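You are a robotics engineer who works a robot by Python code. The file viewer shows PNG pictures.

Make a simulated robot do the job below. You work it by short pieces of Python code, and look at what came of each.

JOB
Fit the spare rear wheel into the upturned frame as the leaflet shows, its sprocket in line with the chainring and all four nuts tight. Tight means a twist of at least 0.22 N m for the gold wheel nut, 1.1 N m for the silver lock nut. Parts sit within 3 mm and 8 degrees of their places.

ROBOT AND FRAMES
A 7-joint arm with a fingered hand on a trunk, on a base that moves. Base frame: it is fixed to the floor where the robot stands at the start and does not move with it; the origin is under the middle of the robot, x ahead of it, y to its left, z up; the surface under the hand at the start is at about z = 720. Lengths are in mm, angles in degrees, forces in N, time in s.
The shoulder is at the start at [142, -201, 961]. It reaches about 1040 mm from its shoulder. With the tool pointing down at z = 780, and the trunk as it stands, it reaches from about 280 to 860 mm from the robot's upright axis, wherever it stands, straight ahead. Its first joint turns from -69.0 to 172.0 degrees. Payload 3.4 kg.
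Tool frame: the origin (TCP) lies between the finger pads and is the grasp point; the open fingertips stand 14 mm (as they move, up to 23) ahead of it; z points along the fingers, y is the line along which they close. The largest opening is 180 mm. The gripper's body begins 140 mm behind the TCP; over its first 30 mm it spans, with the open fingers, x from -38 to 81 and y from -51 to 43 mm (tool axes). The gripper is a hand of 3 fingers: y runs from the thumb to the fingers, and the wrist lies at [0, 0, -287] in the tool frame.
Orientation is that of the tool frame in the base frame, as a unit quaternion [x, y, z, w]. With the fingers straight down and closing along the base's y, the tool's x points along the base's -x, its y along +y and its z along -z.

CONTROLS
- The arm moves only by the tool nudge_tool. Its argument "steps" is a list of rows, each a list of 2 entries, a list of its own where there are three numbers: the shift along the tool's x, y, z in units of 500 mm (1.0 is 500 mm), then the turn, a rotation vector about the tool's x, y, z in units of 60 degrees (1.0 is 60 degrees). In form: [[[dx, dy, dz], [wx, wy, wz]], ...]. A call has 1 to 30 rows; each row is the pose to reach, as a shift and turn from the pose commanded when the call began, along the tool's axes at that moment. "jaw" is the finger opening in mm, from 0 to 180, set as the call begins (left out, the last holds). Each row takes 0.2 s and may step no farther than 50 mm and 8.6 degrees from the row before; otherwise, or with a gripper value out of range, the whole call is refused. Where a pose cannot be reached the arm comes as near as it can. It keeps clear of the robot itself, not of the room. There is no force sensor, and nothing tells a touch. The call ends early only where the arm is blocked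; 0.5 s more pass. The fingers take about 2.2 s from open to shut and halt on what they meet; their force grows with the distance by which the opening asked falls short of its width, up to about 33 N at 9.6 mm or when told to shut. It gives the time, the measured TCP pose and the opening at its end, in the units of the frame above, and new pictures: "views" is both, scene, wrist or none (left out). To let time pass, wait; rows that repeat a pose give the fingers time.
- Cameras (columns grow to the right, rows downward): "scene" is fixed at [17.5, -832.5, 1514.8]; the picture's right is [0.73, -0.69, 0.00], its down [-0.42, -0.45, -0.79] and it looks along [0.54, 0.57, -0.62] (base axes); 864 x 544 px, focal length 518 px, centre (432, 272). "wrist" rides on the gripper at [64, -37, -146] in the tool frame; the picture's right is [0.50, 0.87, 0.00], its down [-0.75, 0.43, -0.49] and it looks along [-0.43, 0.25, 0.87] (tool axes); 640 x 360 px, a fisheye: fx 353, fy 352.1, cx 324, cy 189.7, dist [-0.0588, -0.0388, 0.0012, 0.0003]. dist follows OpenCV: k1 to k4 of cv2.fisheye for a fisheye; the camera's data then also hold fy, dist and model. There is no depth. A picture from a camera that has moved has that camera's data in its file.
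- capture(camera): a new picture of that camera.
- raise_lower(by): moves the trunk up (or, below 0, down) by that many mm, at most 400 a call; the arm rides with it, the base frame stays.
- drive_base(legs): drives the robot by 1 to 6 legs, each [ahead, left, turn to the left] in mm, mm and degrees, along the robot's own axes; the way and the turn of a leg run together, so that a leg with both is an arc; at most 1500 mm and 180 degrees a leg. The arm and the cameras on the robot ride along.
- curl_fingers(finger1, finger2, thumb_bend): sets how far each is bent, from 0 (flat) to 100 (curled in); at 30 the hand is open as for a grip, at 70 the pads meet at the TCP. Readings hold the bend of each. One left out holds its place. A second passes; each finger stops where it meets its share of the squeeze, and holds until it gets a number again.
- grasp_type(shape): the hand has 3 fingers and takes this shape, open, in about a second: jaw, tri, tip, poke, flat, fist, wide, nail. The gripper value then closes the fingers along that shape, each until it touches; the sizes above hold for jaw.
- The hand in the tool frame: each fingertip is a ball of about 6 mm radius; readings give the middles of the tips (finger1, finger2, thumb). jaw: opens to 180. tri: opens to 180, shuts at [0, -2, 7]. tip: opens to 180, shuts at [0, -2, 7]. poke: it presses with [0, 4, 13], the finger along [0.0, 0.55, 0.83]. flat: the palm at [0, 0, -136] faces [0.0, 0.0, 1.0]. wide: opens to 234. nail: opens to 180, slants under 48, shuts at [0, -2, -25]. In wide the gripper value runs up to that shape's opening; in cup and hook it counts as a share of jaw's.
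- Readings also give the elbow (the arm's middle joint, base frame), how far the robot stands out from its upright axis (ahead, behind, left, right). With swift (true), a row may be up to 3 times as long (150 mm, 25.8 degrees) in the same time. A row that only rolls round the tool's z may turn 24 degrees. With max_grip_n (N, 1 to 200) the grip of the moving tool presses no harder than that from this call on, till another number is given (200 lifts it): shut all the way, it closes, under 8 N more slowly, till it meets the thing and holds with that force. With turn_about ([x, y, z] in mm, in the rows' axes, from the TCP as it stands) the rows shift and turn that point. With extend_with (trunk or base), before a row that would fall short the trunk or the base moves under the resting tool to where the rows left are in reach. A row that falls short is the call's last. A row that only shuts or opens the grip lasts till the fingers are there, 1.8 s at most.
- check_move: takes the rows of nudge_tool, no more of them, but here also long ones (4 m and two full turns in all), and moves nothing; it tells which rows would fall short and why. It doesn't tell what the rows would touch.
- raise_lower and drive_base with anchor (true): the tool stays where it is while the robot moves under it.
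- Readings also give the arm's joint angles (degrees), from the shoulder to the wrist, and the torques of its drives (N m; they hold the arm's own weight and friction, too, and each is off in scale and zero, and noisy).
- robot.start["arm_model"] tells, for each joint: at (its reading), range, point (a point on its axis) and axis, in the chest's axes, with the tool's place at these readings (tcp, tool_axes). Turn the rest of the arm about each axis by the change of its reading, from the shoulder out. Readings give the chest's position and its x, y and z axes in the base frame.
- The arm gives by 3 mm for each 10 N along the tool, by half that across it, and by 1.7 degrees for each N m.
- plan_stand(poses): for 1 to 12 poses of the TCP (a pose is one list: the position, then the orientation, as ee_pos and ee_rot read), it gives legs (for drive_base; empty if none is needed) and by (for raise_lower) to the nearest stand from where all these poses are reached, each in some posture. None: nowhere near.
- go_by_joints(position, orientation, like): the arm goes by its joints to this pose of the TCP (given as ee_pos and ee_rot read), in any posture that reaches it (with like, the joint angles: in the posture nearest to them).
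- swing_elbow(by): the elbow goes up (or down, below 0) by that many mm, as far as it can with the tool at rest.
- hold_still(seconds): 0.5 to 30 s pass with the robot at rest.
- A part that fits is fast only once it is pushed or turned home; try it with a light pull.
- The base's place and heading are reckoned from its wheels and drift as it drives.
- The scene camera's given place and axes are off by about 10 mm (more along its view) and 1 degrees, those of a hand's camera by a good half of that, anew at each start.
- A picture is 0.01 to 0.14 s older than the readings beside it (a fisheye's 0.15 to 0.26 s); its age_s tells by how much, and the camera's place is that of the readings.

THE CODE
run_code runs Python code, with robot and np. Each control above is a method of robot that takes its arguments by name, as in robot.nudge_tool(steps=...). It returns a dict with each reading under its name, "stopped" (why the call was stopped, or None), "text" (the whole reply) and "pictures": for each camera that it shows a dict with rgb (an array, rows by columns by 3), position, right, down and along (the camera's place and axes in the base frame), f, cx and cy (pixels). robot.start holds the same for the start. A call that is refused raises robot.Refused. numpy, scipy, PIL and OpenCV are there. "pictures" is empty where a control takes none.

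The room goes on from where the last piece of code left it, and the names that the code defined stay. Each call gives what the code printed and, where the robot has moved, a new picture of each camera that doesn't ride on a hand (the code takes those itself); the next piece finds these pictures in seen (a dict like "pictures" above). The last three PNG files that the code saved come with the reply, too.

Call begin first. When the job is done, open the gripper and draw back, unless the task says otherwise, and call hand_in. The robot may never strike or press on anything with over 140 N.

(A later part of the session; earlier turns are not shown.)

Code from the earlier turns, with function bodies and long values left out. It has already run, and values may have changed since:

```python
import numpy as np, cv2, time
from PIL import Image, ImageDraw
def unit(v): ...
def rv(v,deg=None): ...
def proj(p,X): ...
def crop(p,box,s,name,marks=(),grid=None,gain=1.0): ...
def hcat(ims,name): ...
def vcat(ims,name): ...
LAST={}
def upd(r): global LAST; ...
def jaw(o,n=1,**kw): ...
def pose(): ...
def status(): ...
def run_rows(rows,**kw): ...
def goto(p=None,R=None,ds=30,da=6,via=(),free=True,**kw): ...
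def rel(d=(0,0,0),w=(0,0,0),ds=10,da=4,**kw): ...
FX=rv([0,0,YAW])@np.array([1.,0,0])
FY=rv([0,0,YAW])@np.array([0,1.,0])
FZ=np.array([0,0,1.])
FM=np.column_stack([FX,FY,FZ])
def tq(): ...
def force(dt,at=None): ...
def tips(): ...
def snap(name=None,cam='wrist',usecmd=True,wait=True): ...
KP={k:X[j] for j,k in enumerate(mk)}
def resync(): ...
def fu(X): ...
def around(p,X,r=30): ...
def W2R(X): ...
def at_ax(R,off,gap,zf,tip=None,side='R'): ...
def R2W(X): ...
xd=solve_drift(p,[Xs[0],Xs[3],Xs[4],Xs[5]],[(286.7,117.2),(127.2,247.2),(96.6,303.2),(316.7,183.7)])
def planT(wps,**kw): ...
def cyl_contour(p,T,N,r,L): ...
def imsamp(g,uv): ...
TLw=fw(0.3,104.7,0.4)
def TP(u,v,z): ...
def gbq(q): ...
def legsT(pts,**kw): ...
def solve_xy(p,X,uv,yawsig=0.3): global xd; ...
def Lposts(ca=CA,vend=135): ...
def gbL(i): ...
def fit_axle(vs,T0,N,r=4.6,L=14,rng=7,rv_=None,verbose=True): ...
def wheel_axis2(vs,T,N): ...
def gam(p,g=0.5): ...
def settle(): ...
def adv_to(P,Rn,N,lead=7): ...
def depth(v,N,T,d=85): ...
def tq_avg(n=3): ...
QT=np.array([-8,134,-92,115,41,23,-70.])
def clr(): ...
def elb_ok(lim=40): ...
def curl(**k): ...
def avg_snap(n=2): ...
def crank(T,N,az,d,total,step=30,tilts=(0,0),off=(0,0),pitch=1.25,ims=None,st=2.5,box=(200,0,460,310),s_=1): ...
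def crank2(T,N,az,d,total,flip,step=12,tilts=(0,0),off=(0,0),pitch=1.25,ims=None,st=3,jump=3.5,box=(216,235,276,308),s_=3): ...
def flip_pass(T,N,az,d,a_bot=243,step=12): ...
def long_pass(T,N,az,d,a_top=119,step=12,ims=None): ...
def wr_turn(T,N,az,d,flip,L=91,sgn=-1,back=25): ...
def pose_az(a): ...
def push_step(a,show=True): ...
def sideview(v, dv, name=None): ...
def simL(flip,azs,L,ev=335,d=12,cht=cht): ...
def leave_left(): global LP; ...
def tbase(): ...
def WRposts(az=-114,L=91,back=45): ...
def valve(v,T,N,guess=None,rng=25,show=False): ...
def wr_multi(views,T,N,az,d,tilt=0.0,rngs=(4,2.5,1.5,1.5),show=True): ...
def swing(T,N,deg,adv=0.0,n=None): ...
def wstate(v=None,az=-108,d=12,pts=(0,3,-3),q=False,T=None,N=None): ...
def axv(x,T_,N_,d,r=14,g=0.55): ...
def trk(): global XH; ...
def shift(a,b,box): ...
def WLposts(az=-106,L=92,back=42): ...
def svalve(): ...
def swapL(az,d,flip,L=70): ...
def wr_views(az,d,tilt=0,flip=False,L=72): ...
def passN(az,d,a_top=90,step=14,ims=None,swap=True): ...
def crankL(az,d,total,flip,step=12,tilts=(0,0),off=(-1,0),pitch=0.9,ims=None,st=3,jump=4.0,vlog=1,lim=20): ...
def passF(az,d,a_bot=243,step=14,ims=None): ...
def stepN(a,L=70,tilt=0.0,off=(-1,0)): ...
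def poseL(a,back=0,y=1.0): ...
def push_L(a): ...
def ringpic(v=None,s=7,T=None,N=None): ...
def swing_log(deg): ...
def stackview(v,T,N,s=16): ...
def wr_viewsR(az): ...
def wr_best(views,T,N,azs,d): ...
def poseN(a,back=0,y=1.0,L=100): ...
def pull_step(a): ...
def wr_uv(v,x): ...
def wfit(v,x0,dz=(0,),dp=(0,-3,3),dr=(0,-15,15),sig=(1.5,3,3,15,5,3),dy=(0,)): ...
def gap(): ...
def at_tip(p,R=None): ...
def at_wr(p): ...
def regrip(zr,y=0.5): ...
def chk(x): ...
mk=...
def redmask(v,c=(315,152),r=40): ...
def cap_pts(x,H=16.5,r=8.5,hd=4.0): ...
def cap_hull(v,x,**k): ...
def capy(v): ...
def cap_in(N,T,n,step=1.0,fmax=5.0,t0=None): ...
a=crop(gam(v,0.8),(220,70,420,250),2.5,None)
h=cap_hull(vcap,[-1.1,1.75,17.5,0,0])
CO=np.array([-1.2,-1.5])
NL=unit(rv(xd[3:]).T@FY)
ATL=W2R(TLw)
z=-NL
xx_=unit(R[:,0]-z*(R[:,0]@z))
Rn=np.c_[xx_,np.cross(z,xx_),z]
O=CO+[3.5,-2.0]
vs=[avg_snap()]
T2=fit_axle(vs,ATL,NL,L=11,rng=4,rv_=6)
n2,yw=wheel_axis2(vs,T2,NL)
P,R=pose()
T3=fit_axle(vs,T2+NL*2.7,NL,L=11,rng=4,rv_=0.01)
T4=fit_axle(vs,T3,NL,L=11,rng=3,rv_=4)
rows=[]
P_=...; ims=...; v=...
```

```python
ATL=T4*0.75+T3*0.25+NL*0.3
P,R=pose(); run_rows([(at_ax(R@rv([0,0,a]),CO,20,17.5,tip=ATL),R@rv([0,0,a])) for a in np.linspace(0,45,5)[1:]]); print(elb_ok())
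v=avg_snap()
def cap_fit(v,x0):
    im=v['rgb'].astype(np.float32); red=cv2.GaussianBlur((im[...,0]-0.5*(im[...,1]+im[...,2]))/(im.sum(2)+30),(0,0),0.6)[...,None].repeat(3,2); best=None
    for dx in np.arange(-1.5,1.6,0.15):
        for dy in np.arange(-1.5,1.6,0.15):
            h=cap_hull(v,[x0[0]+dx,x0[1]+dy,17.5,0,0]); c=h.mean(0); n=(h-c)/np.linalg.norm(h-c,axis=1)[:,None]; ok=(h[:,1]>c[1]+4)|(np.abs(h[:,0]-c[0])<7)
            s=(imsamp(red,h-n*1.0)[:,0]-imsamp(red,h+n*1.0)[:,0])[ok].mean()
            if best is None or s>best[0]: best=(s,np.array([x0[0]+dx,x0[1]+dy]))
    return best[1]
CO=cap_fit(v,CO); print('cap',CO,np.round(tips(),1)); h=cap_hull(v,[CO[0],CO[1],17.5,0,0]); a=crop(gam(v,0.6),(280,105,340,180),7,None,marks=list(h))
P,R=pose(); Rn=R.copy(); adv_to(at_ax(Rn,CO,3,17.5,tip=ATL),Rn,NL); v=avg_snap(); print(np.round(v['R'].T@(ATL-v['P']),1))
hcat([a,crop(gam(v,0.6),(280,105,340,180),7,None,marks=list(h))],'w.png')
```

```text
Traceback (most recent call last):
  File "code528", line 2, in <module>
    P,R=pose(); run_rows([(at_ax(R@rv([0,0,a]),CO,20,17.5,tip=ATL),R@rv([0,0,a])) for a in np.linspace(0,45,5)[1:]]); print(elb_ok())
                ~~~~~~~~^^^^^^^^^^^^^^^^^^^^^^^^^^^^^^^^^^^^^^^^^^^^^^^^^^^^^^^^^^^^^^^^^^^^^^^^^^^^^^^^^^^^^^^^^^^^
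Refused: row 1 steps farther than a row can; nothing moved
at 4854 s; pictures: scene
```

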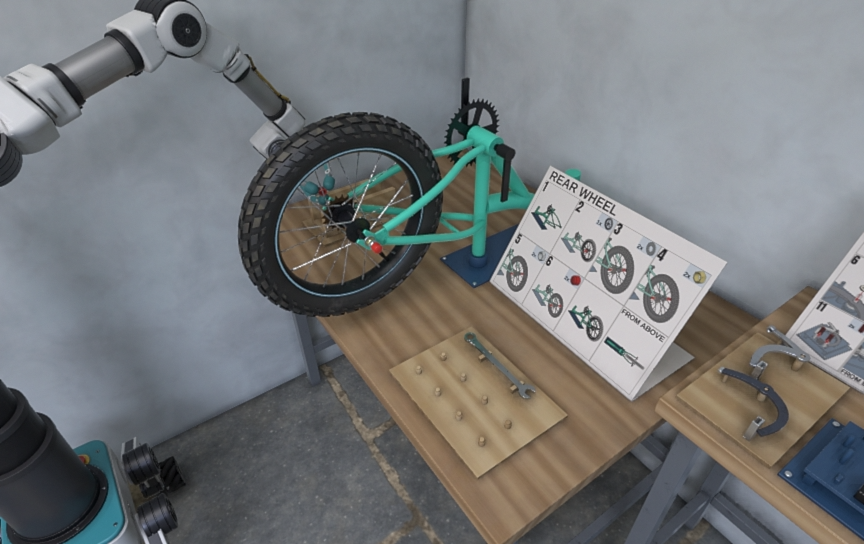

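```python
P,R=pose(); run_rows([(at_ax(R@rv([0,0,a]),CO,20,17.5,tip=ATL),R@rv([0,0,a])) for a in np.linspace(0,45,8)]); print(elb_ok())
v=avg_snap()
def cap_fit(v,x0):
    im=v['rgb'].astype(np.float32); red=cv2.GaussianBlur((im[...,0]-0.5*(im[...,1]+im[...,2]))/(im.sum(2)+30),(0,0),0.6)[...,None].repeat(3,2); best=None
    for dx in np.arange(-1.5,1.6,0.15):
        for dy in np.arange(-1.5,1.6,0.15):
            h=cap_hull(v,[x0[0]+dx,x0[1]+dy,17.5,0,0]); c=h.mean(0); n=(h-c)/np.linalg.norm(h-c,axis=1)[:,None]; ok=(h[:,1]>c[1]+4)|(np.abs(h[:,0]-c[0])<7)
            s=(imsamp(red,h-n*1.0)[:,0]-imsamp(red,h+n*1.0)[:,0])[ok].mean()
            if best is None or s>best[0]: best=(s,np.array([x0[0]+dx,x0[1]+dy]))
    return best[1]
CO=cap_fit(v,CO); print('cap',CO,np.round(tips(),1)); h=cap_hull(v,[CO[0],CO[1],17.5,0,0]); a=crop(gam(v,0.6),(280,105,340,180),7,None,marks=list(h))
P,R=pose(); Rn=R.copy(); adv_to(at_ax(Rn,CO,3,17.5,tip=ATL),Rn,NL); v=avg_snap(); print(np.round(v['R'].T@(ATL-v['P']),1))
hcat([a,crop(gam(v,0.6),(280,105,340,180),7,None,marks=list(h))],'w.png')
```

```text
68
cap [-1.8 -1.5] [[  9.4   5.3   7.3]
 [ -9.1   5.1   7.4]
 [ -0.3 -14.1   6.3]]
[-2.4 -1.3 21.8]
at 4859 s; pictures: scene, w.png
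```

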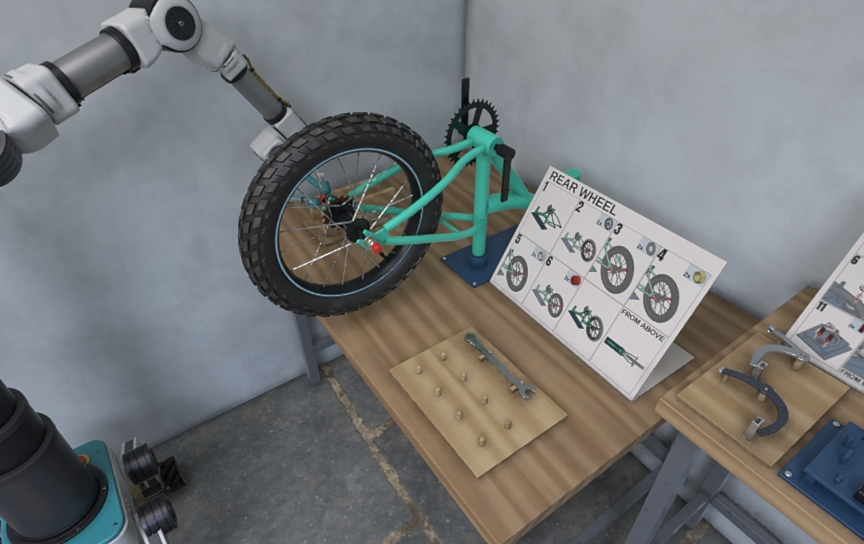

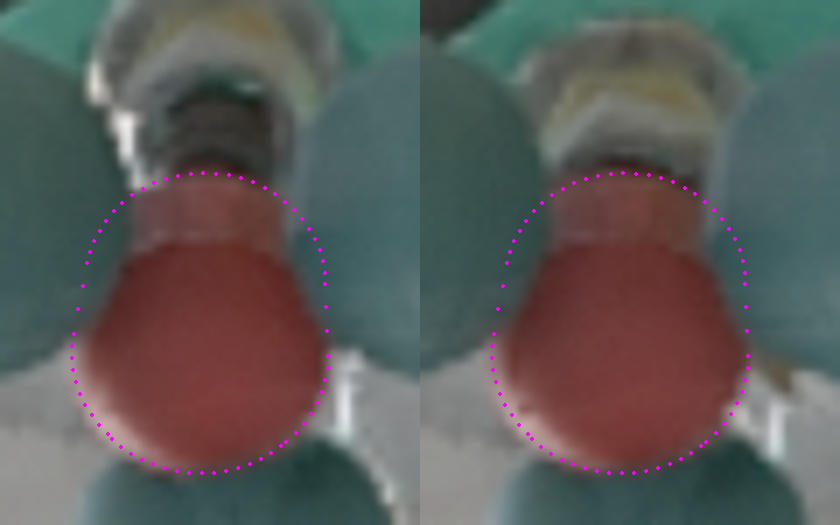

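```python
def capy(v):
    m=redmask(v); ys,xs=np.nonzero(m); col=(np.abs(xs-309)<5)
    return (int(ys[col].min()),int(ys[col].max()),round(float(xs[ys>152].mean()),1)) if col.any() else None
P,R=pose(); goto(P-R[:,0]*0.7,R,ds=1,free=False)
t0=cap_in(NL,ATL,9,1.0,3.5)
```

```text
tip [-0.6 -1.6 20.4] f -0.5 side [ 0.3 -0.1] cap (129, 170, 309.6) o 14.2 [6.6 7.  7.5]
tip [-1.2 -2.1 19.2] f -0.9 side [ 0.2 -0.2] cap (129, 171, 308.8) o 15.0 [6.6 6.8 7.5]
tip [-1.2 -0.7 18.2] f 0.4 side [0.2 0. ] cap (129, 171, 309.1) o 14.9 [6.6 7.4 7.5]
tip [-1.  -1.5 17.6] f -0.4 side [ 0.1 -0.3] cap (129, 171, 309.1) o 14.9 [6.6 7.4 7.5]
tip [-1.2 -1.9 16.6] f 0.2 side [-0.1  0.2] cap (129, 171, 309.2) o 14.9 [6.6 7.4 7.5]
tip [-1.5 -1.9 16. ] f 0.4 side [ 0.  -0.2] cap (129, 171, 309.1) o 14.9 [6.6 7.4 7.5]
tip [-1.4 -1.8 14.6] f 1.6 side [-0.3  0.2] cap (130, 172, 309.5) o 15.1 [6.6 7.  6.2]
tip [-1.4 -1.9 14. ] f 3.7 side [ 0.3 -0.3] cap (130, 172, 309.4) o 15.1 [7.  7.  6.2]
at 4868 s; pictures: scene, w.png
```

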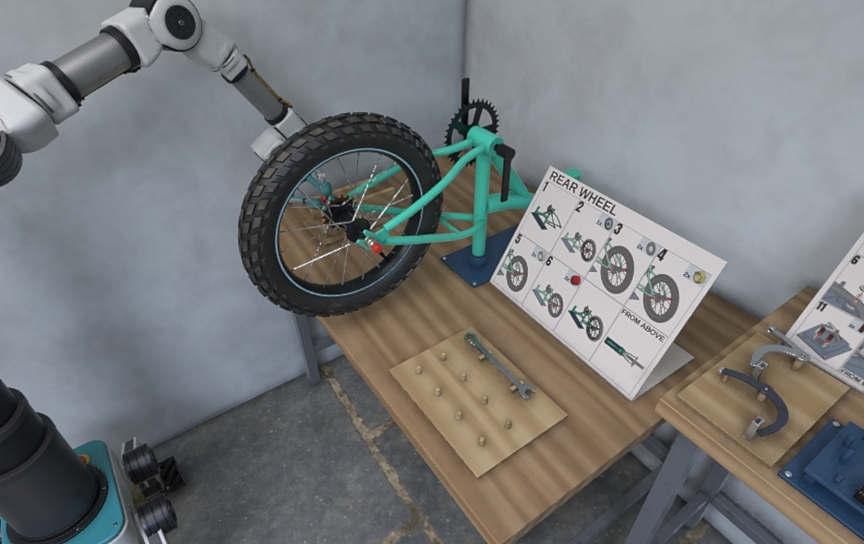

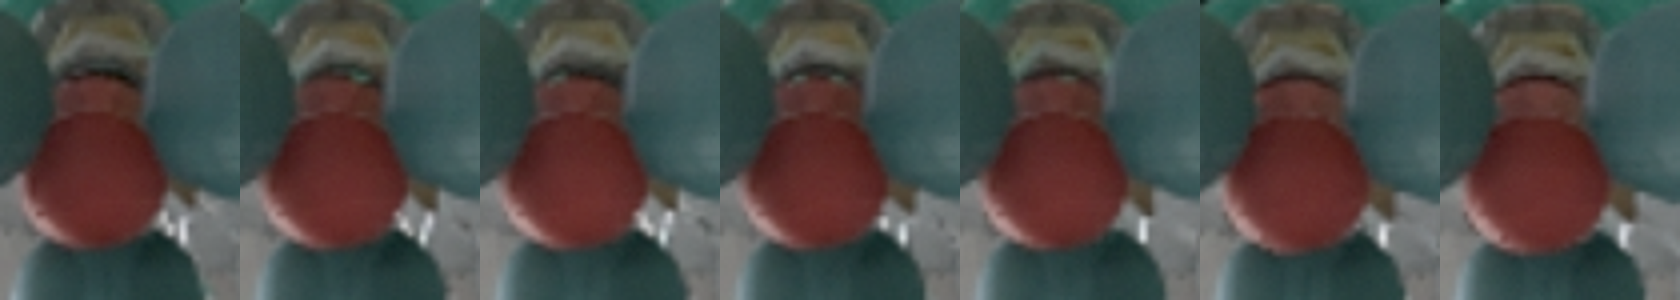

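```python
P,R=pose(); run_rows([(P+R@np.array([0.6*np.cos(a),0.6*np.sin(a),0]),R) for a in np.radians(np.arange(0,361,45))]+[(P,R)])
v=snap(); f=force(tq()-t0); print(np.round(v['R'].T@(ATL-v['P']),1),'f %.1f'%(f@NL),capy(v),LAST['opening'])
t0=cap_in(NL,ATL,3,0.8,4.5,t0=t0)
```

```text
[-1.4 -1.6 13.9] f 3.1 (130, 172, 309.8) 15.2
tip [-1.3 -1.5 14.7] f 4.0 side [ 0.7 -0.6] cap (130, 172, 309.7) o 15.6 [7.6 7.7 6.2]
tip [-1.6 -1.3 14.8] f 5.9 side [ 1.  -0.1] cap (130, 172, 309.8) o 15.7 [7.6 6.1 6.2]
at 4872 s; pictures: scene, w.png
```

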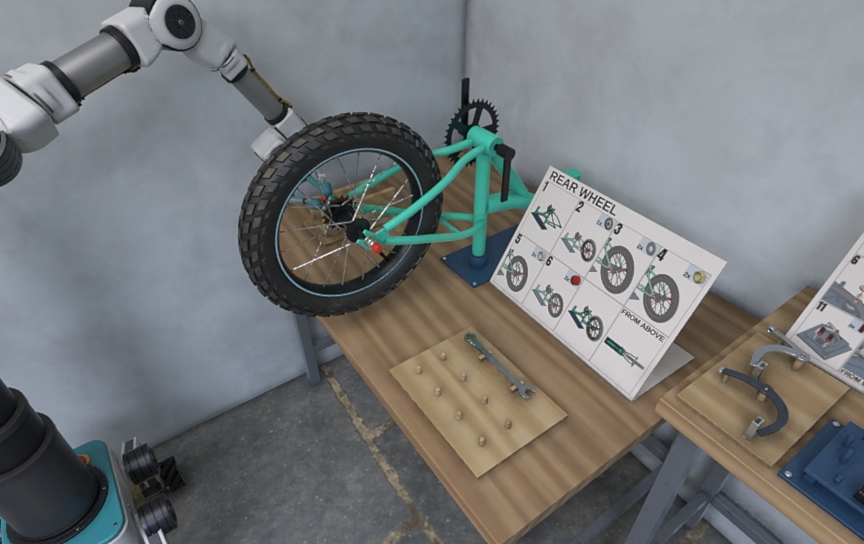

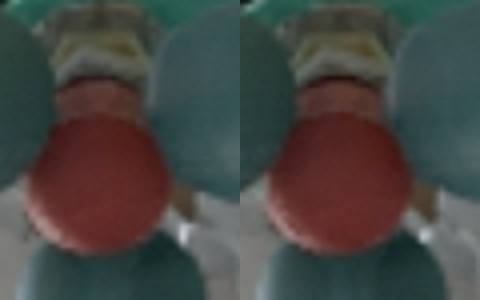

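```python
P,R=pose(); P0=P+NL*((ATL-NL*0+NL*15.8-P)@NL); run_rows([(P+(P0-P)*t,R) for t in (0.5,1)]); Rn=R.copy()
def try_off(o):
    B=P0+Rn[:,0]*o[0]+Rn[:,1]*o[1]; run_rows([(B+NL*0.6,Rn),(B+NL*0.6,Rn),(B,Rn)]); t0=tq_avg()
    run_rows([(B-NL*k,Rn) for k in (0.8,1.6,2.3,3.0)]); v=snap(); f=force(tq()-t0); tt=v['R'].T@(ATL-v['P'])
    print(o,'tip',np.round(tt,1),'f %.1f'%(f@NL),'side',np.round((v['R'].T@f)[:2],1),capy(v),LAST['opening'])
    if f@NL<1.8: return True,t0
    run_rows([(B-NL*1.5,Rn),(B+NL*0.6,Rn)]); return False,t0
for o in ((-1,0.3),(0.9,-0.3),(0,1.0),(0,-1.0)):
    ok,t0=try_off(o)
    if ok: break
print(ok); v=snap(); hcat([crop(gam(v,0.6),(280,105,340,180),7,None)],'w.png')
```

```text
(-1, 0.3) tip [-0.4 -2.  13.1] f 0.7 side [-0.   0.1] (130, 172, 309.9) 14.6
True
at 4877 s; pictures: scene, w.png
```

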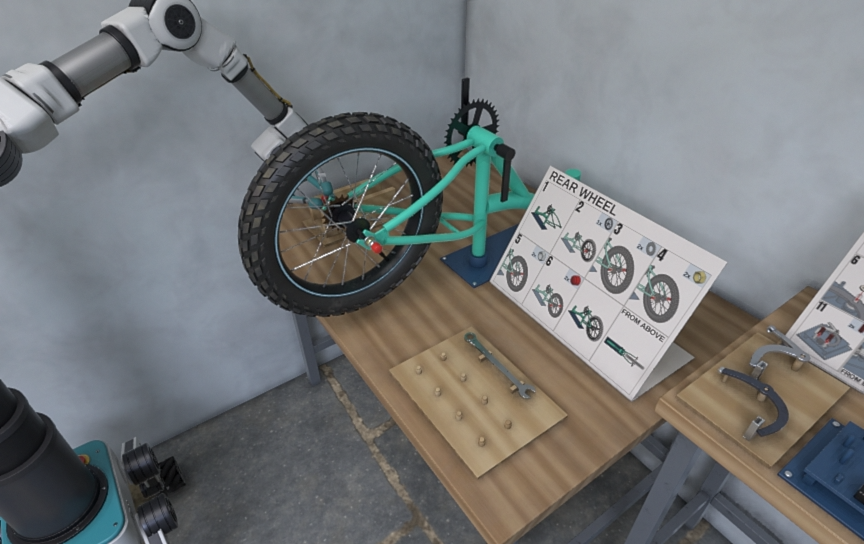

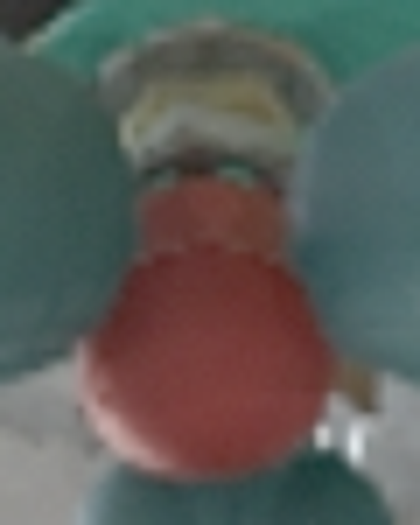

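```python
t0=cap_in(NL,ATL,13,1.0,4.5,t0=t0)
```

```text
tip [-0.2 -1.5 12.4] f -0.0 side [-0.6  0. ] cap (131, 172, 309.7) o 15.2 [7.1 7.2 5.3]
tip [-0.7 -1.6 11.5] f -0.5 side [ 0.1 -0.1] cap (130, 172, 310.0) o 15.2 [7.1 7.2 5.3]
tip [ 0.1 -1.6 10.3] f 1.2 side [-0.6  2.7] cap (132, 173, 310.9) o 15.3 [7.1 7.2 5.3]
tip [-0.3 -1.5  8.9] f 0.7 side [0.4 1.9] cap (131, 173, 311.1) o 15.3 [7.1 7.2 5.3]
tip [ 0.4 -0.9  7.9] f 1.0 side [0.9 1.7] cap (130, 173, 311.1) o 15.3 [7.1 7.2 5.3]
tip [ 0.4 -0.9  7.5] f 1.2 side [0.9 1.6] cap (131, 173, 311.1) o 15.3 [7.1 7.2 5.3]
tip [ 0.1 -1.2  6.3] f 0.5 side [0.6 1.9] cap (132, 173, 311.1) o 14.7 [7.1 7.2 5.3]
tip [ 0.2 -1.4  5.7] f 1.1 side [1.3 0.4] cap (131, 172, 311.0) o 14.7 [7.1 7.2 5.3]
tip [ 0.2 -1.3  4.3] f 3.0 side [-0.5  0.4] cap (131, 173, 310.3) o 16.8 [7.1 7.3 5.3]
tip [ 0.1 -1.3  4. ] f 3.4 side [-0.6  0.4] cap (131, 173, 310.0) o 16.8 [7.1 7.3 5.3]
tip [-0.  -1.1  4.3] f 5.5 side [-0.8  0.9] cap (132, 174, 310.2) o 17.4 [7.1 7.3 5.3]
at 4888 s; pictures: scene, w.png
```

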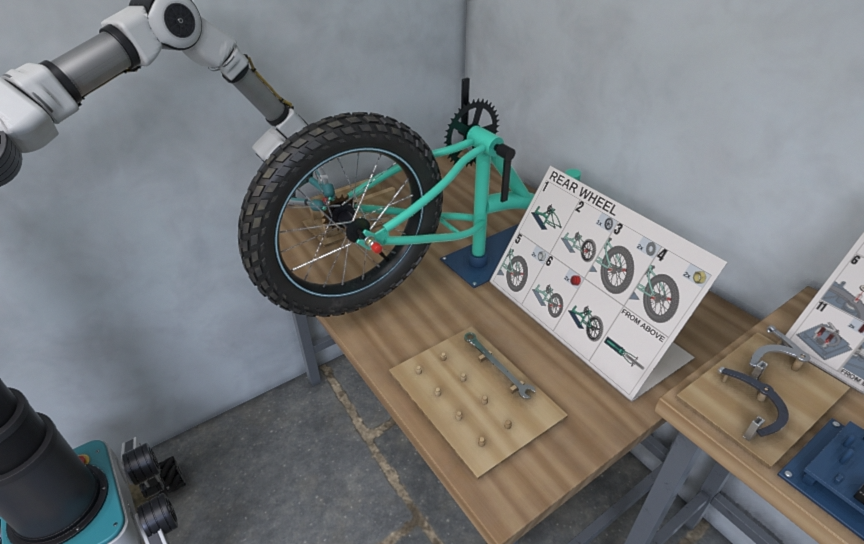

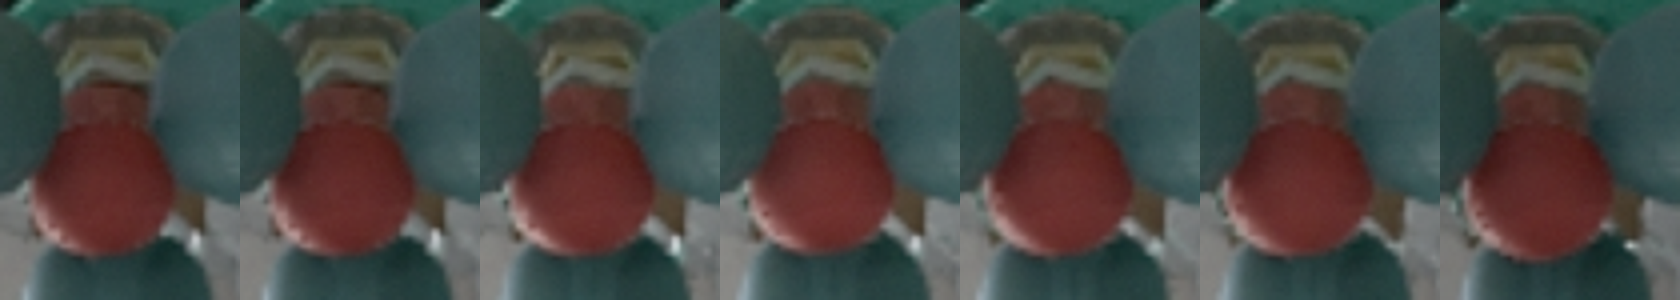

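```python
rel(NL*1.5); jaw(34); P,R=pose(); run_rows([(P+NL*k,R) for k in (4,10,18,28)]); v=avg_snap(); print(elb_ok())
sv0=stackview(v,ATL+NL*8,NL,s=12)
jaw(0,1,max_grip_n=10); P,R=pose(); c=tips()[:,:2].mean(0); adv_to(at_ax(R,c,1.5,19.5,tip=ATL),R,NL,lead=5)
t0=tq_avg()
for i in range(8):
    rel(-NL*1.4); v=snap(); f=force(tq()-t0); print(np.round(v['R'].T@(ATL-v['P']),1),'f %.1f'%(f@NL))
    if f@NL>13: break
P,R=pose(); run_rows([(P+NL*k,R) for k in (2,5,10,16)]); jaw(34); P,R=pose(); goto(at_ax(R,[0,0],0,32.4,tip=ATL),R,ds=4,free=False); v=avg_snap(); sv1=stackview(v,ATL+NL*8,NL,s=12)
adv_to(at_ax(R,[-0.3,0.5],0,3.0,tip=ATL),R,NL,lead=8); jaw(0,1,max_grip_n=6); print(np.round(tips(),1),LAST['opening'])
t0=tq_avg(); v=snap(); print('start',np.round(v['R'].T@(ATL-v['P']),1),capy(v))
for i in range(4):
    rel(NL*1.0); v=snap(); f=force(tq()-t0); print(np.round(v['R'].T@(ATL-v['P']),1),'f %.1f'%(f@NL),capy(v),LAST['opening'])
    if f@NL<-3.3: break
jaw(34); P,R=pose(); goto(at_ax(R,[0,0],0,32.4,tip=ATL),R,ds=5,free=False); v=avg_snap()
hcat([sv0,sv1,stackview(v,ATL+NL*8,NL,s=12)],'w.png')
```

```text
76
[ 0.6  1.  20.9] f 1.5
[ 1.   1.2 21.4] f 3.5
[ 1.   1.1 21.1] f 7.9
[ 1.   1.1 21. ] f 7.7
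[ 1.   0.4 20.9] f 10.5
[ 0.7  0.2 20.6] f 12.6
[ 0.7  0.2 20.5] f 15.5
[[  9.7   5.6   7.5]
 [-12.7   6.9   6.5]
 [ -0.2 -11.3   6.3]] 13.7
start [-1.   0.7  2.8] (138, 180, 313.4)
[-0.9  0.7  3.4] f -2.3 (137, 179, 313.2) 13.5
[-0.9  0.7  3.7] f -1.9 (138, 179, 313.4) 13.5
[-0.5  1.   4.5] f -3.6 (137, 178, 313.2) 13.4
at 4917 s; pictures: scene, w.png
```

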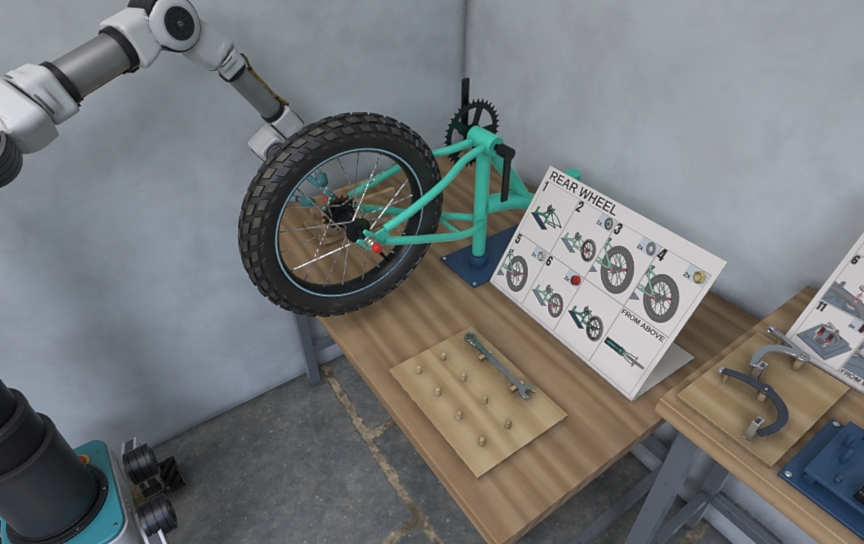

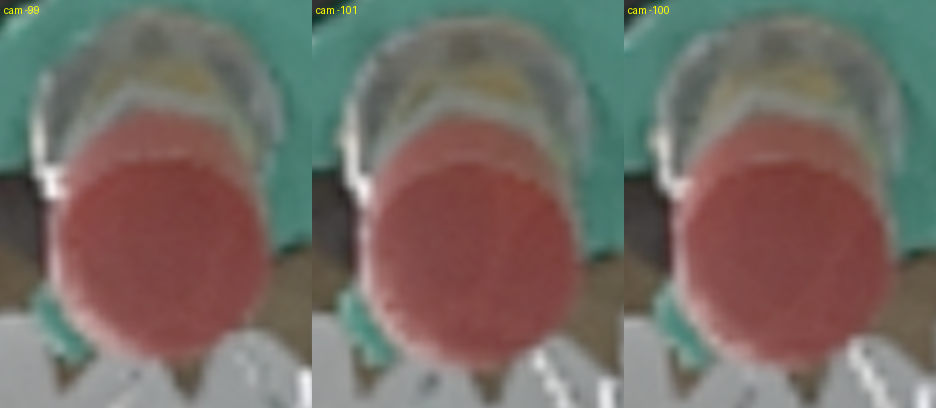

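```python
P,R=pose(); dirc=unit(R@np.array([64,-37,0.]))
goto(P+NL*6,R,ds=4,free=False); goto(P+NL*6+dirc*85,R,ds=14,free=False); print(elb_ok()); v=avg_snap(); print(proj(v,ATL))
a=crop(gam(v,0.6),around(v,ATL-NL*10,36),8,None); b=crop(gam(v,0.7),(0,0,640,360),1.6,None)
goto(P+NL*6,R,ds=14,free=False); hcat([a,b],'w.png'); status()
LP=Lposts(ca=-60,vend=145); print(np.round(LP[3][0]))
```

```text
50
[315.83 250.62]
t 4922.5 pos [481.5 -80.5 969.2] z [-0.24 -0.97 -0.  ] y [ 0.93 -0.23  0.29] dev [-1.01  0.6  -0.2 ] [0.13 0.3  0.09] open 33.4 q [-40.1, 119.0, -44.6, 76.4, -70.9, 99.1, -105.7] elbow [372.4, 169.7, 1289.2]
[-33. 114. -42.  74. -79. 107.  28.]
at 4923 s; pictures: scene, w.png
```

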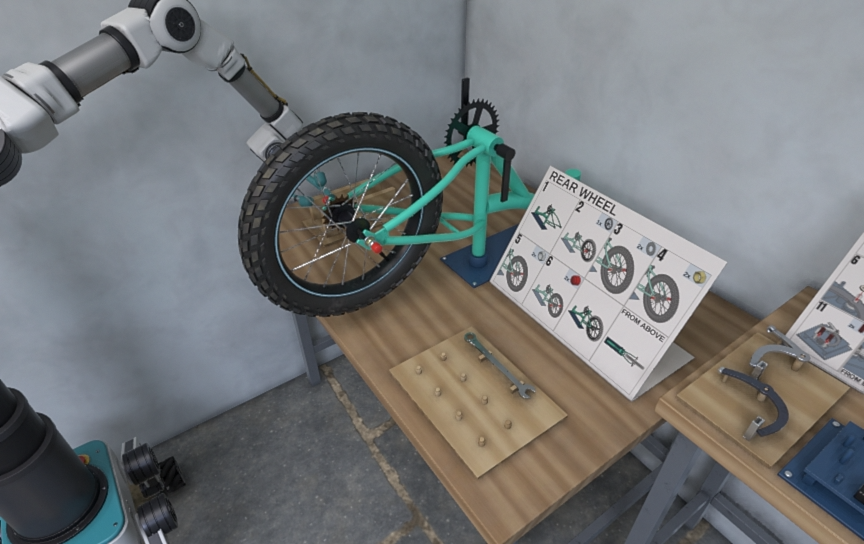

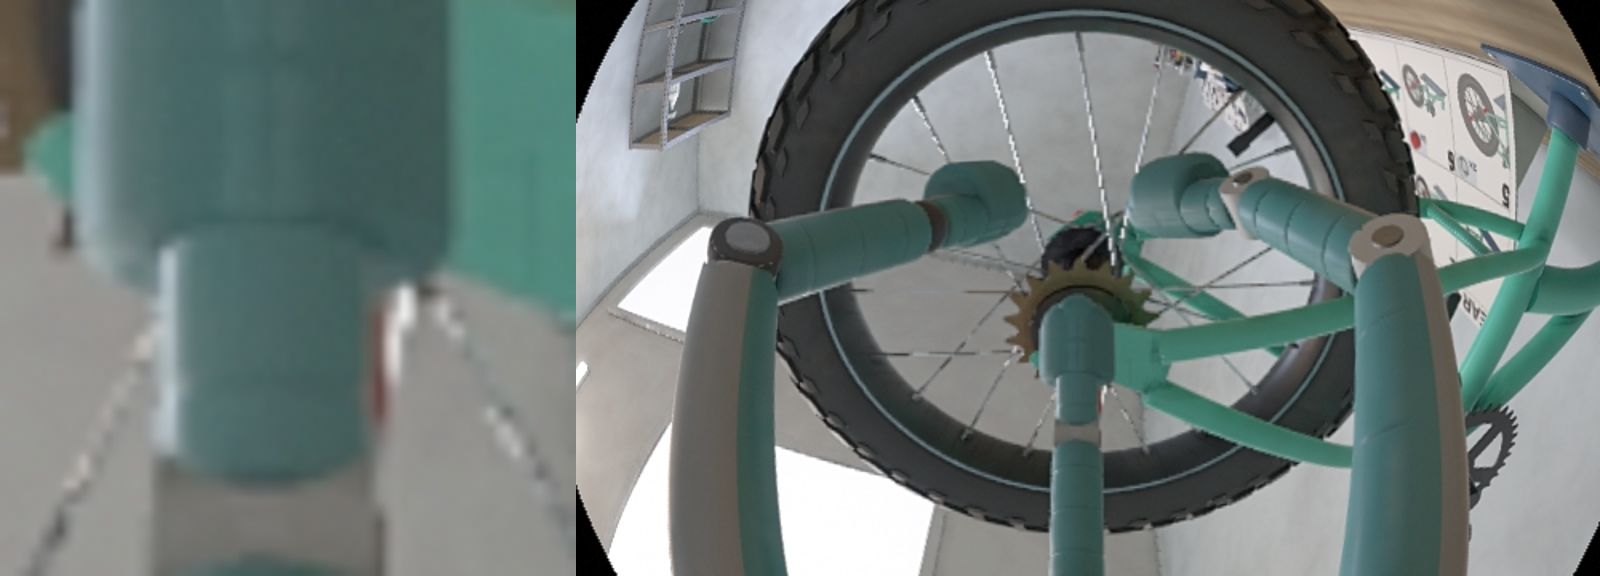

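```python
P,R=pose(); sd=unit(R@np.array([0.5,0.87,0.]))
goto(P+dirc*95+sd*42,R,ds=14,free=False); print(elb_ok()); v=avg_snap(); print(proj(v,ATL)); vL=v
a=crop(gam(v,0.6),around(v,ATL-NL*10,32),9,None); b=crop(gam(v,0.7),(0,0,640,360),1.6,None)
goto(P,R,ds=14,free=False); hcat([a,b],'w.png')
```

```text
time_s: 4925.6
ee_pos: [501.6, -85.9, 875.3]
ee_rot: [0.617, 0.344, -0.486, 0.515]
opening: 33.4
shape: jaw
bend: [63.0, 62.0, 63.0]
fingertips: [[19.7, 11.6, 6.8], [-20.3, 10.8, 7.5], [-0.8, -22.4, 8.2]]
joint angles: [-58.6, 96.8, -2.1, 60.6, -96.2, 115.1, -104.4]
joint torques: [5.81, 10.18, 2.93, -4.35, 0.04, 0.63, 0.04]
elbow: [388.7, 84.7, 1173.4]
out of reach, approached as far as the arm can: row 8 (row 8: joint 1, 6 at its end (1 is at the shoulder); short by 8.0 mm and 1.0 degrees)
joints allow a turn about the tool's z of: [270.0, -60.0]
trunk travel left (down, up): [-291.0, 252.0]
robot x, y, heading: [-198.3, 121.7, 76.7]
stands out: [291.0, 290.0, 264.0, 847.0]
chest position: [-186.4, 146.1, 1182.3]
chest axes: [[0.2263, 0.9705, -0.0832], [-0.9737, 0.2276, 0.0072], [0.026, 0.0794, 0.9965]]
Traceback (most recent call last):
  File "code536", line 2, in <module>
    goto(P+dirc*95+sd*42,R,ds=14,free=False); print(elb_ok()); v=avg_snap(); print(proj(v,ATL)); vL=v
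                                                    ~~~~~~^^
  File "code271", line 3, in elb_ok
    if m<lim: raise Exception('arm near %s'%d)
              ^^^^^^^^^^^^^^^^^^^^^^^^^^^^^^^^
Exception: arm near {'palm': (25, 'stand'), 'cam': (34, 'stand'), 'fing': (45, 'stand'), 'upper': (193, 'wheel'), 'elbow': (150, 'wheel'), 'fore': (27, 'stand'), 'wrist': (24, 'stand')}
at 4926 s; pictures: scene
```

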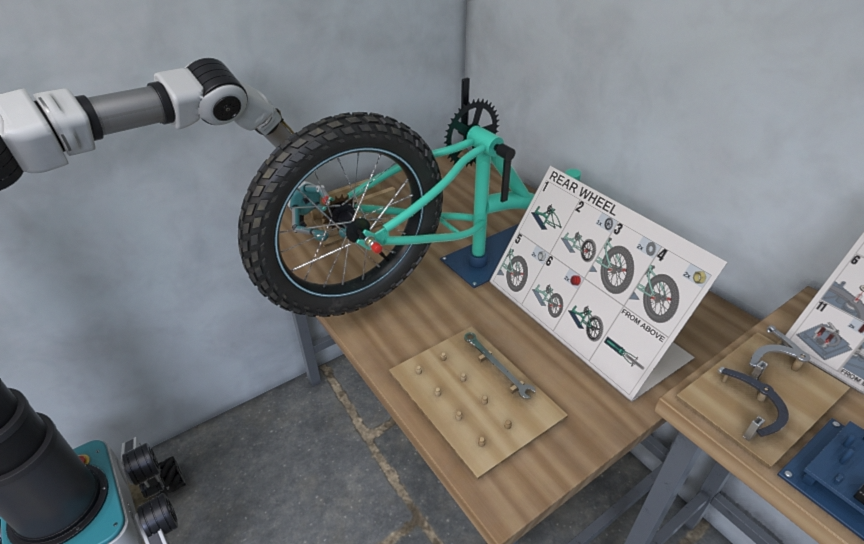

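```python
Pb,Rb=P.copy(),R.copy(); print(np.round(Pb,1))
v=avg_snap(); vL=v; print(proj(v,ATL))
a=crop(gam(v,0.6),around(v,ATL-NL*10,32),9,None); b=crop(gam(v,0.7),(0,0,640,360),1.6,None); hcat([a,b],'w.png')
resync(); Pc,Rc_=pose(); goto(Pc+(Pb-Pc)*0.3,Rb,ds=8,free=False); status(); clr()
goto(Pb,Rb,ds=12,free=False); status(); clr()
```

```text
[482.5 -81.1 969.4]
[258.72 251.83]
t 4927.6 pos [493.7 -84.3 904.3] z [-0.24 -0.97 -0.01] y [ 0.93 -0.24  0.29] dev [-1.95 -0.41  0.65] [ 0.42 -0.16 -0.28] open 33.4 q [-42.2, 103.2, -26.0, 66.0, -87.1, 110.2, -103.5] elbow [389.8, 102.2, 1214.5]
{'palm': (55, 'stand'), 'cam': (43, 'stand'), 'fing': (54, 'wheel'), 'upper': (192, 'wall'), 'elbow': (149, 'wall'), 'fore': (57, 'stand'), 'wrist': (53, 'stand')} elbow [-136.  297.  245.]
t 4929.9 pos [481.7 -81.2 970.9] z [-0.23 -0.97 -0.01] y [ 0.93 -0.22  0.29] dev [-0.81 -0.1   1.5 ] [0.39 0.04 0.48] open 33.4 q [-33.5, 117.1, -45.8, 77.2, -75.1, 102.1, -104.3] elbow [376.3, 151.0, 1289.2]
{'palm': (73, 'wall'), 'cam': (93, 'stand'), 'fing': (63, 'wheel'), 'upper': (151, 'wall'), 'elbow': (109, 'wall'), 'fore': (74, 'wall'), 'wrist': (71, 'wall')} elbow [-160.  341.  320.]
at 4930 s; pictures: scene, w.png
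```

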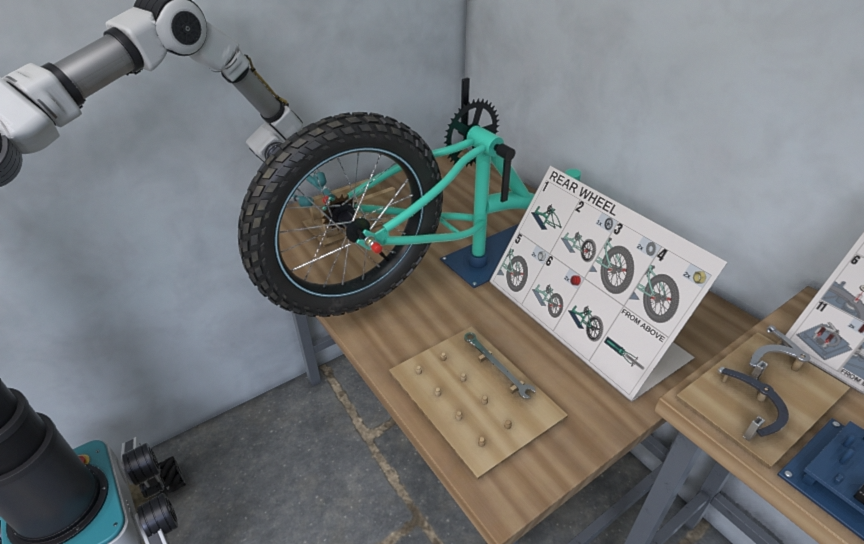

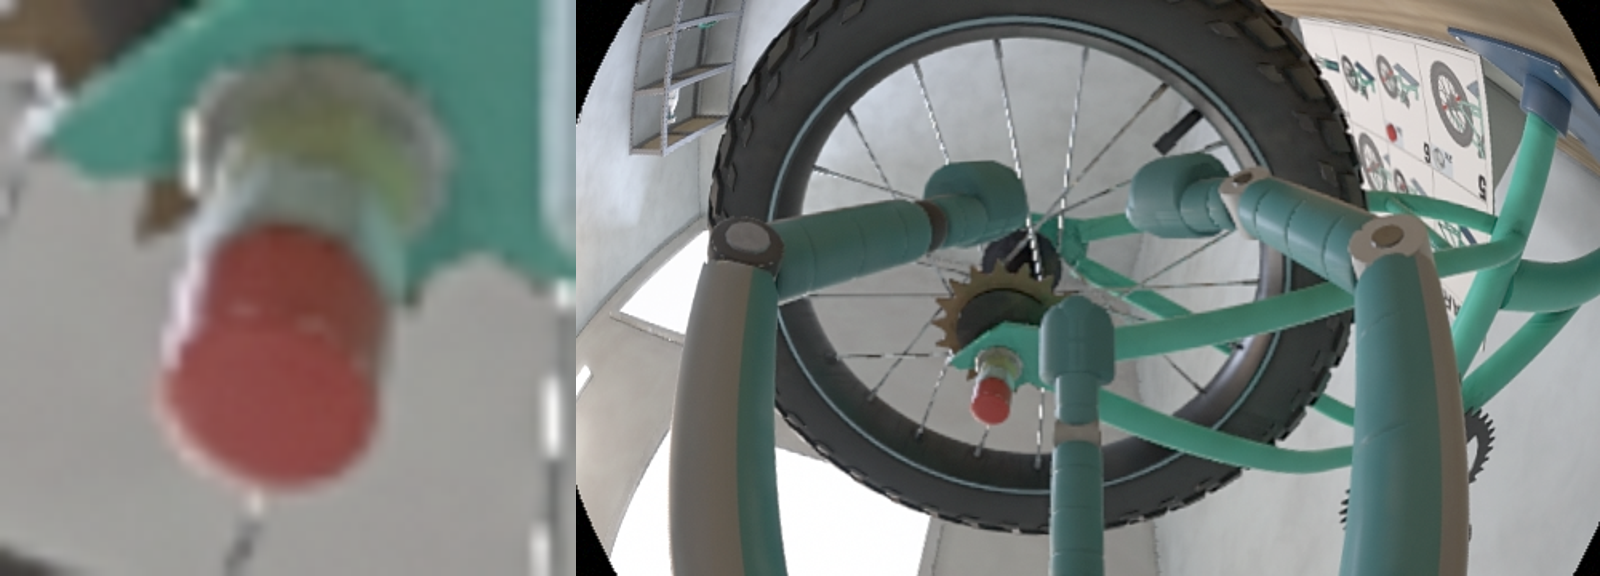

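```python
for i in (3,2,1,0):
    gbL(i); clr()
P,R=pose(); goto(P+[0,0,20],R,ds=10,free=False); gbq(QT); P,R=pose(); print(np.round(fu(R2W(P)))); clr()
v=avg_snap(); uv=proj(v,W2R(KP['standc'])); hcat([crop(gam(v,0.8),(0,0,640,360),2,None,marks=[uv])],'w.png')
```

```text
t 4933.2 pos [485.  -76.7 969.2] z [-0.24 -0.97 -0.  ] y [-0.84  0.21  0.5 ] dev [-0.04  0.86 -0.4 ] [ 0.07 -0.08 -0.21] open 33.4 q [-32.2, 114.8, -43.7, 75.3, -77.7, 105.3, 28.7] elbow [377.0, 137.7, 1283.0]
{'palm': (67, 'wall'), 'cam': (171, 'stand'), 'fing': (69, 'wheel'), 'upper': (162, 'wall'), 'elbow': (118, 'wall'), 'fore': (67, 'wall'), 'wrist': (64, 'wall')} elbow [-157.  328.  313.]
t 4934.8 pos [475.1 -54.3 925.1] z [-0.2  -0.8  -0.57] y [-0.91 -0.07  0.41] dev [-0.18  0.24  0.1 ] [-0.06  0.29 -0.11] open 33.4 q [-13.7, 129.8, -66.2, 90.1, -56.7, 71.5, 22.3] elbow [332.3, 130.0, 1388.2]
{'palm': (101, 'wall'), 'cam': (159, 'wheel'), 'fing': (44, 'wheel'), 'upper': (184, 'wall'), 'elbow': (140, 'wall'), 'fore': (102, 'wall'), 'wrist': (83, 'wall')} elbow [-198.  310.  419.]
t 4936.3 pos [479.1 -14.9 864.7] z [-0.1  -0.4  -0.91] y [-0.95 -0.24  0.21] dev [-0.94 -0.39 -0.3 ] [-0.05  0.3   0.22] open 33.4 q [-8.4, 136.1, -83.6, 101.7, -25.3, 38.4, -4.2] elbow [303.4, 111.6, 1430.7]
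{'palm': (129, 'wheel'), 'cam': (117, 'wheel'), 'fing': (33, 'wheel'), 'upper': (206, 'wall'), 'elbow': (161, 'wall'), 'fore': (179, 'wall'), 'wrist': (139, 'wall')} elbow [-222.  285.  461.]
t 4938.4 pos [494.9  10.1 799.6] z [-0. -0. -1.] y [-0.96 -0.28  0.  ] dev [-1.33  0.81 -0.4 ] [-0.18  0.14 -0.  ] open 33.4 q [-5.9, 130.9, -94.8, 112.1, 37.3, 23.7, -67.5] elbow [317.8, 86.6, 1406.3]
{'palm': (75, 'wheel'), 'cam': (76, 'wheel'), 'fing': (52, 'stand'), 'upper': (227, 'wall'), 'elbow': (183, 'wall'), 'fore': (121, 'wheel'), 'wrist': (100, 'wheel')} elbow [-202.  264.  437.]
t 4940.6 pos [495.4  27.3 819.8] z [ 0.03  0.01 -1.  ] y [-0.96 -0.29 -0.03] dev [ 0.37 -1.22 -0.04] [-0.02  0.04 -0.2 ] open 33.4 q [-5.2, 134.4, -93.5, 115.3, 37.8, 22.1, -67.8] elbow [303.7, 91.5, 1425.5]
[ -16.  250. -150.]
{'palm': (94, 'wheel'), 'cam': (85, 'wheel'), 'fing': (55, 'stand'), 'upper': (227, 'wall'), 'elbow': (183, 'wall'), 'fore': (146, 'wheel'), 'wrist': (124, 'wheel')} elbow [-217.  266.  456.]
at 4941 s; pictures: scene, w.png
```

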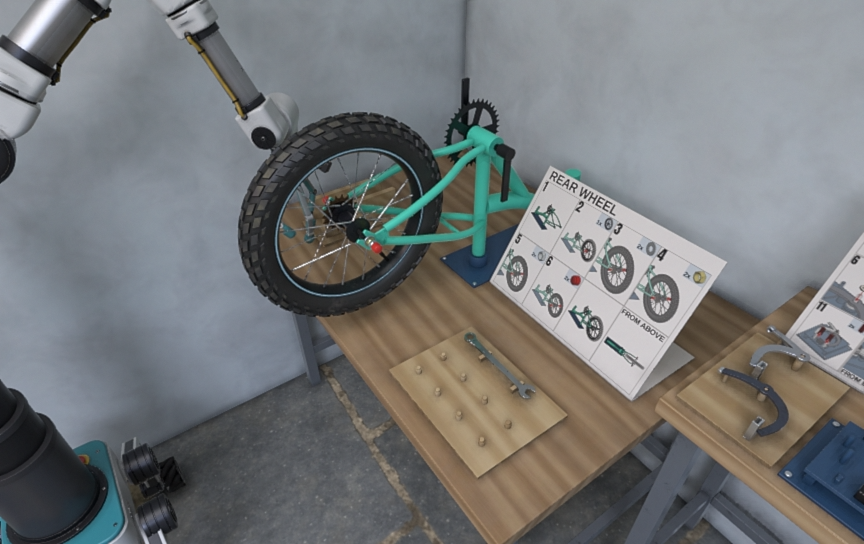

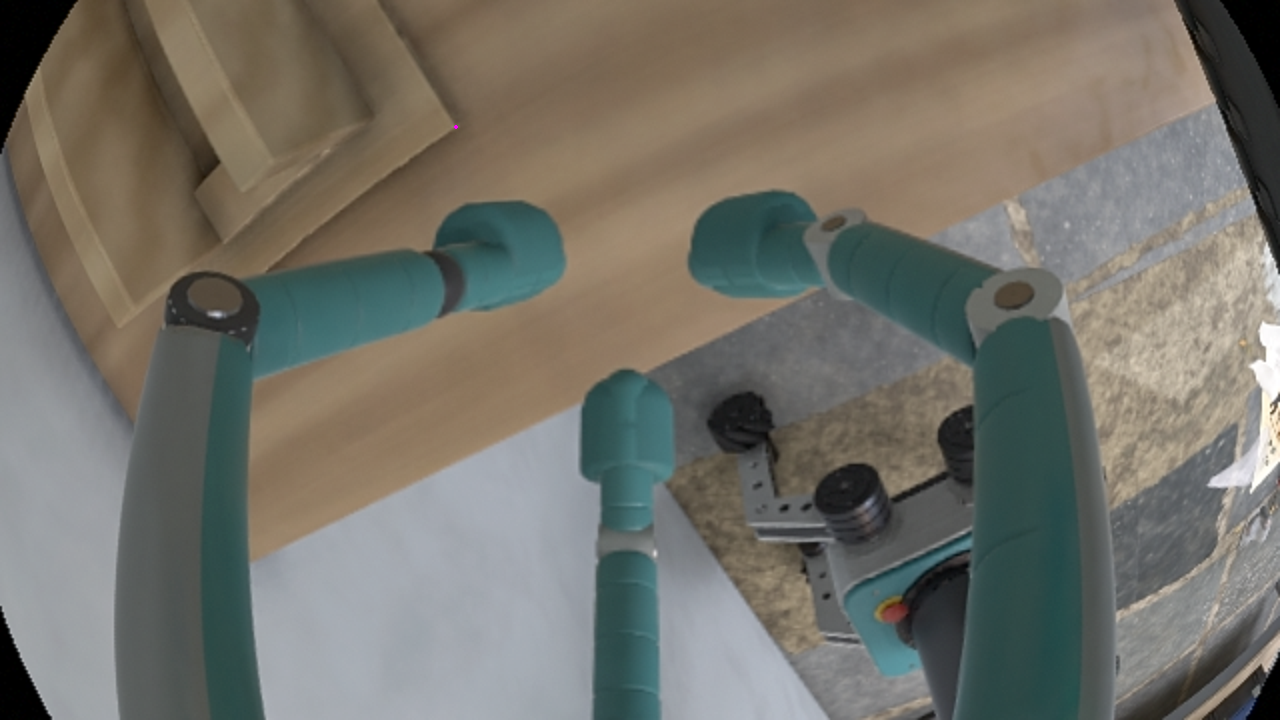

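```python
r=legsT([(-1100,tbase()[1]),(-1100,-20)]); print(r['stopped']); settle(); jaw(90); P,R=pose(); print(np.round(fu(R2W(P))))
# camera to look along +u from behind the wheel
camp=np.array([64,-37,-146.]); al=np.array([-0.43,0.25,0.87]); rt=np.array([0.5,0.87,0]); dn=np.cross(al,rt)
Fu=rv(xd[3:]).T@FX; Fv=rv(xd[3:]).T@FY; A=unit(Fu*np.cos(np.radians(12))-FZ*np.sin(np.radians(12))); Rt=-Fv; Dn=np.cross(A,Rt)
Mt=np.c_[unit(rt),unit(dn),unit(al)]; U,_,Vt=np.linalg.svd(np.c_[Rt,Dn,A]@Mt.T); Rl=U@Vt
Pl=TP(-470,45,1080)-Rl@camp; print(np.round(fu(R2W(Pl))),np.round(Rl[:,2],2))
print(planT(Pl,Rl) if 0 else '')
from scipy.spatial.transform import Rotation as Ro_
print(np.degrees(np.linalg.norm(Ro_.from_matrix(R.T@Rl).as_rotvec())))
rr=robot.check_move(steps=[[list(R.T@(Pl-P)/500),list(np.degrees(Ro_.from_matrix(R.T@Rl).as_rotvec())/60)]]); print(rr['text'])
```

```text
base [-625.0, 31.5, 76.7] None
true base [-1103.6   -15.8    81.9]
None
settle dev [-1.13  1.63 -0.27]
[-405.   59. -139.]
[-308.   45.   85.] [ 0.92 -0.23  0.3 ]

109.43612537487904
every row is in reach
fingertips at the last pose, as now bent (base frame): [[151.0, -146.0, 1081.0], [184.0, -109.0, 1009.0], [173.0, -60.0, 1082.0]]
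at 4949 s; pictures: scene
```

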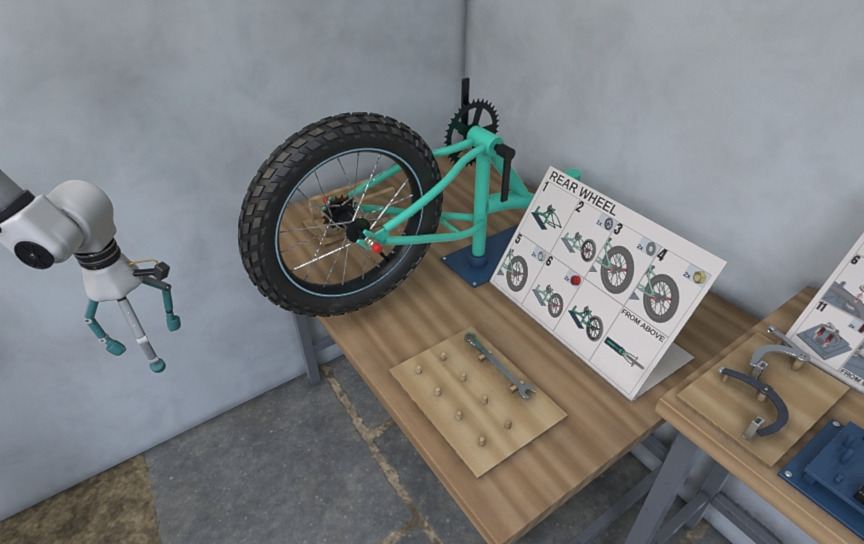

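```python
Pq,Rq=pose(); Pl=TP(-510,45,1080)-Rl@camp
goto(Pl,Rl,ds=25,da=7,free=False); status(); jaw(130); v=avg_snap(); vb=v
mk=[proj(v,TP(u,vv,969.6)) for u in (0,) for vv in (0,108,-108)]
hcat([crop(gam(v,0.8),(160,40,500,320),3.6,None,marks=mk)],'w.png')
```

```text
Traceback (most recent call last):
  File "code540", line 2, in <module>
    goto(Pl,Rl,ds=25,da=7,free=False); status(); jaw(130); v=avg_snap(); vb=v
    ~~~~^^^^^^^^^^^^^^^^^^^^^^^^^^^^^
TypeError: 'numpy.ndarray' object is not callable
at 4956 s; pictures: scene
```

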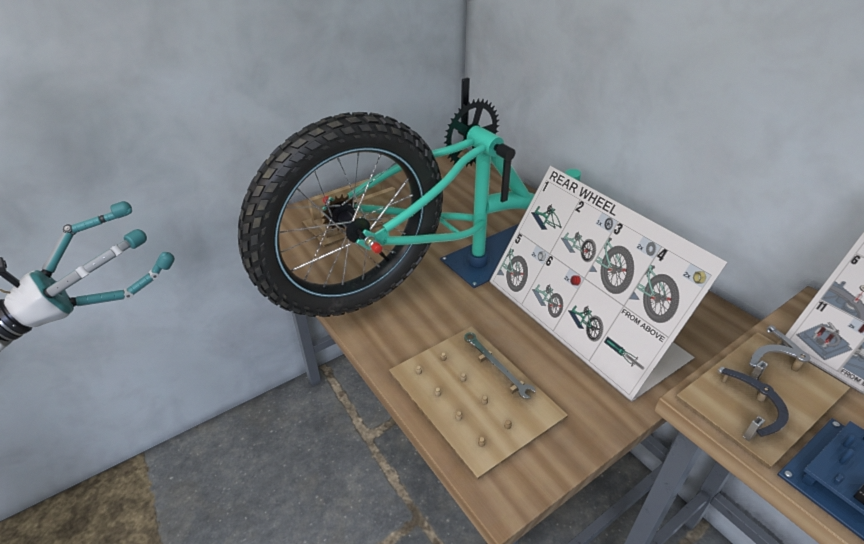

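```python
Rstow=Rq.copy(); Pstow=Pq.copy()
def Rq(q): return Ro_.from_quat(q).as_matrix()
upd(robot.hold_still(seconds=0.5)); resync(); status(); jaw(130); v=avg_snap(); vb=v
mk=[proj(v,TP(u,vv,969.6)) for u in (0,) for vv in (0,108,-108)]
hcat([crop(gam(v,0.8),(160,40,500,320),3.6,None,marks=mk)],'w.png')
```

```text
t 4957.1 pos [ 123.3  -95.8 1055.5] z [ 0.93 -0.23  0.3 ] y [-0.06 -0.88 -0.48] dev [-0.09 -1.49  0.31] [-0.    0.05 -0.09] open 90.0 q [-54.6, 127.9, -43.7, 129.3, -144.7, 115.7, 147.4] elbow [-64.8, 148.9, 1269.8]
at 4958 s; pictures: scene, w.png
```

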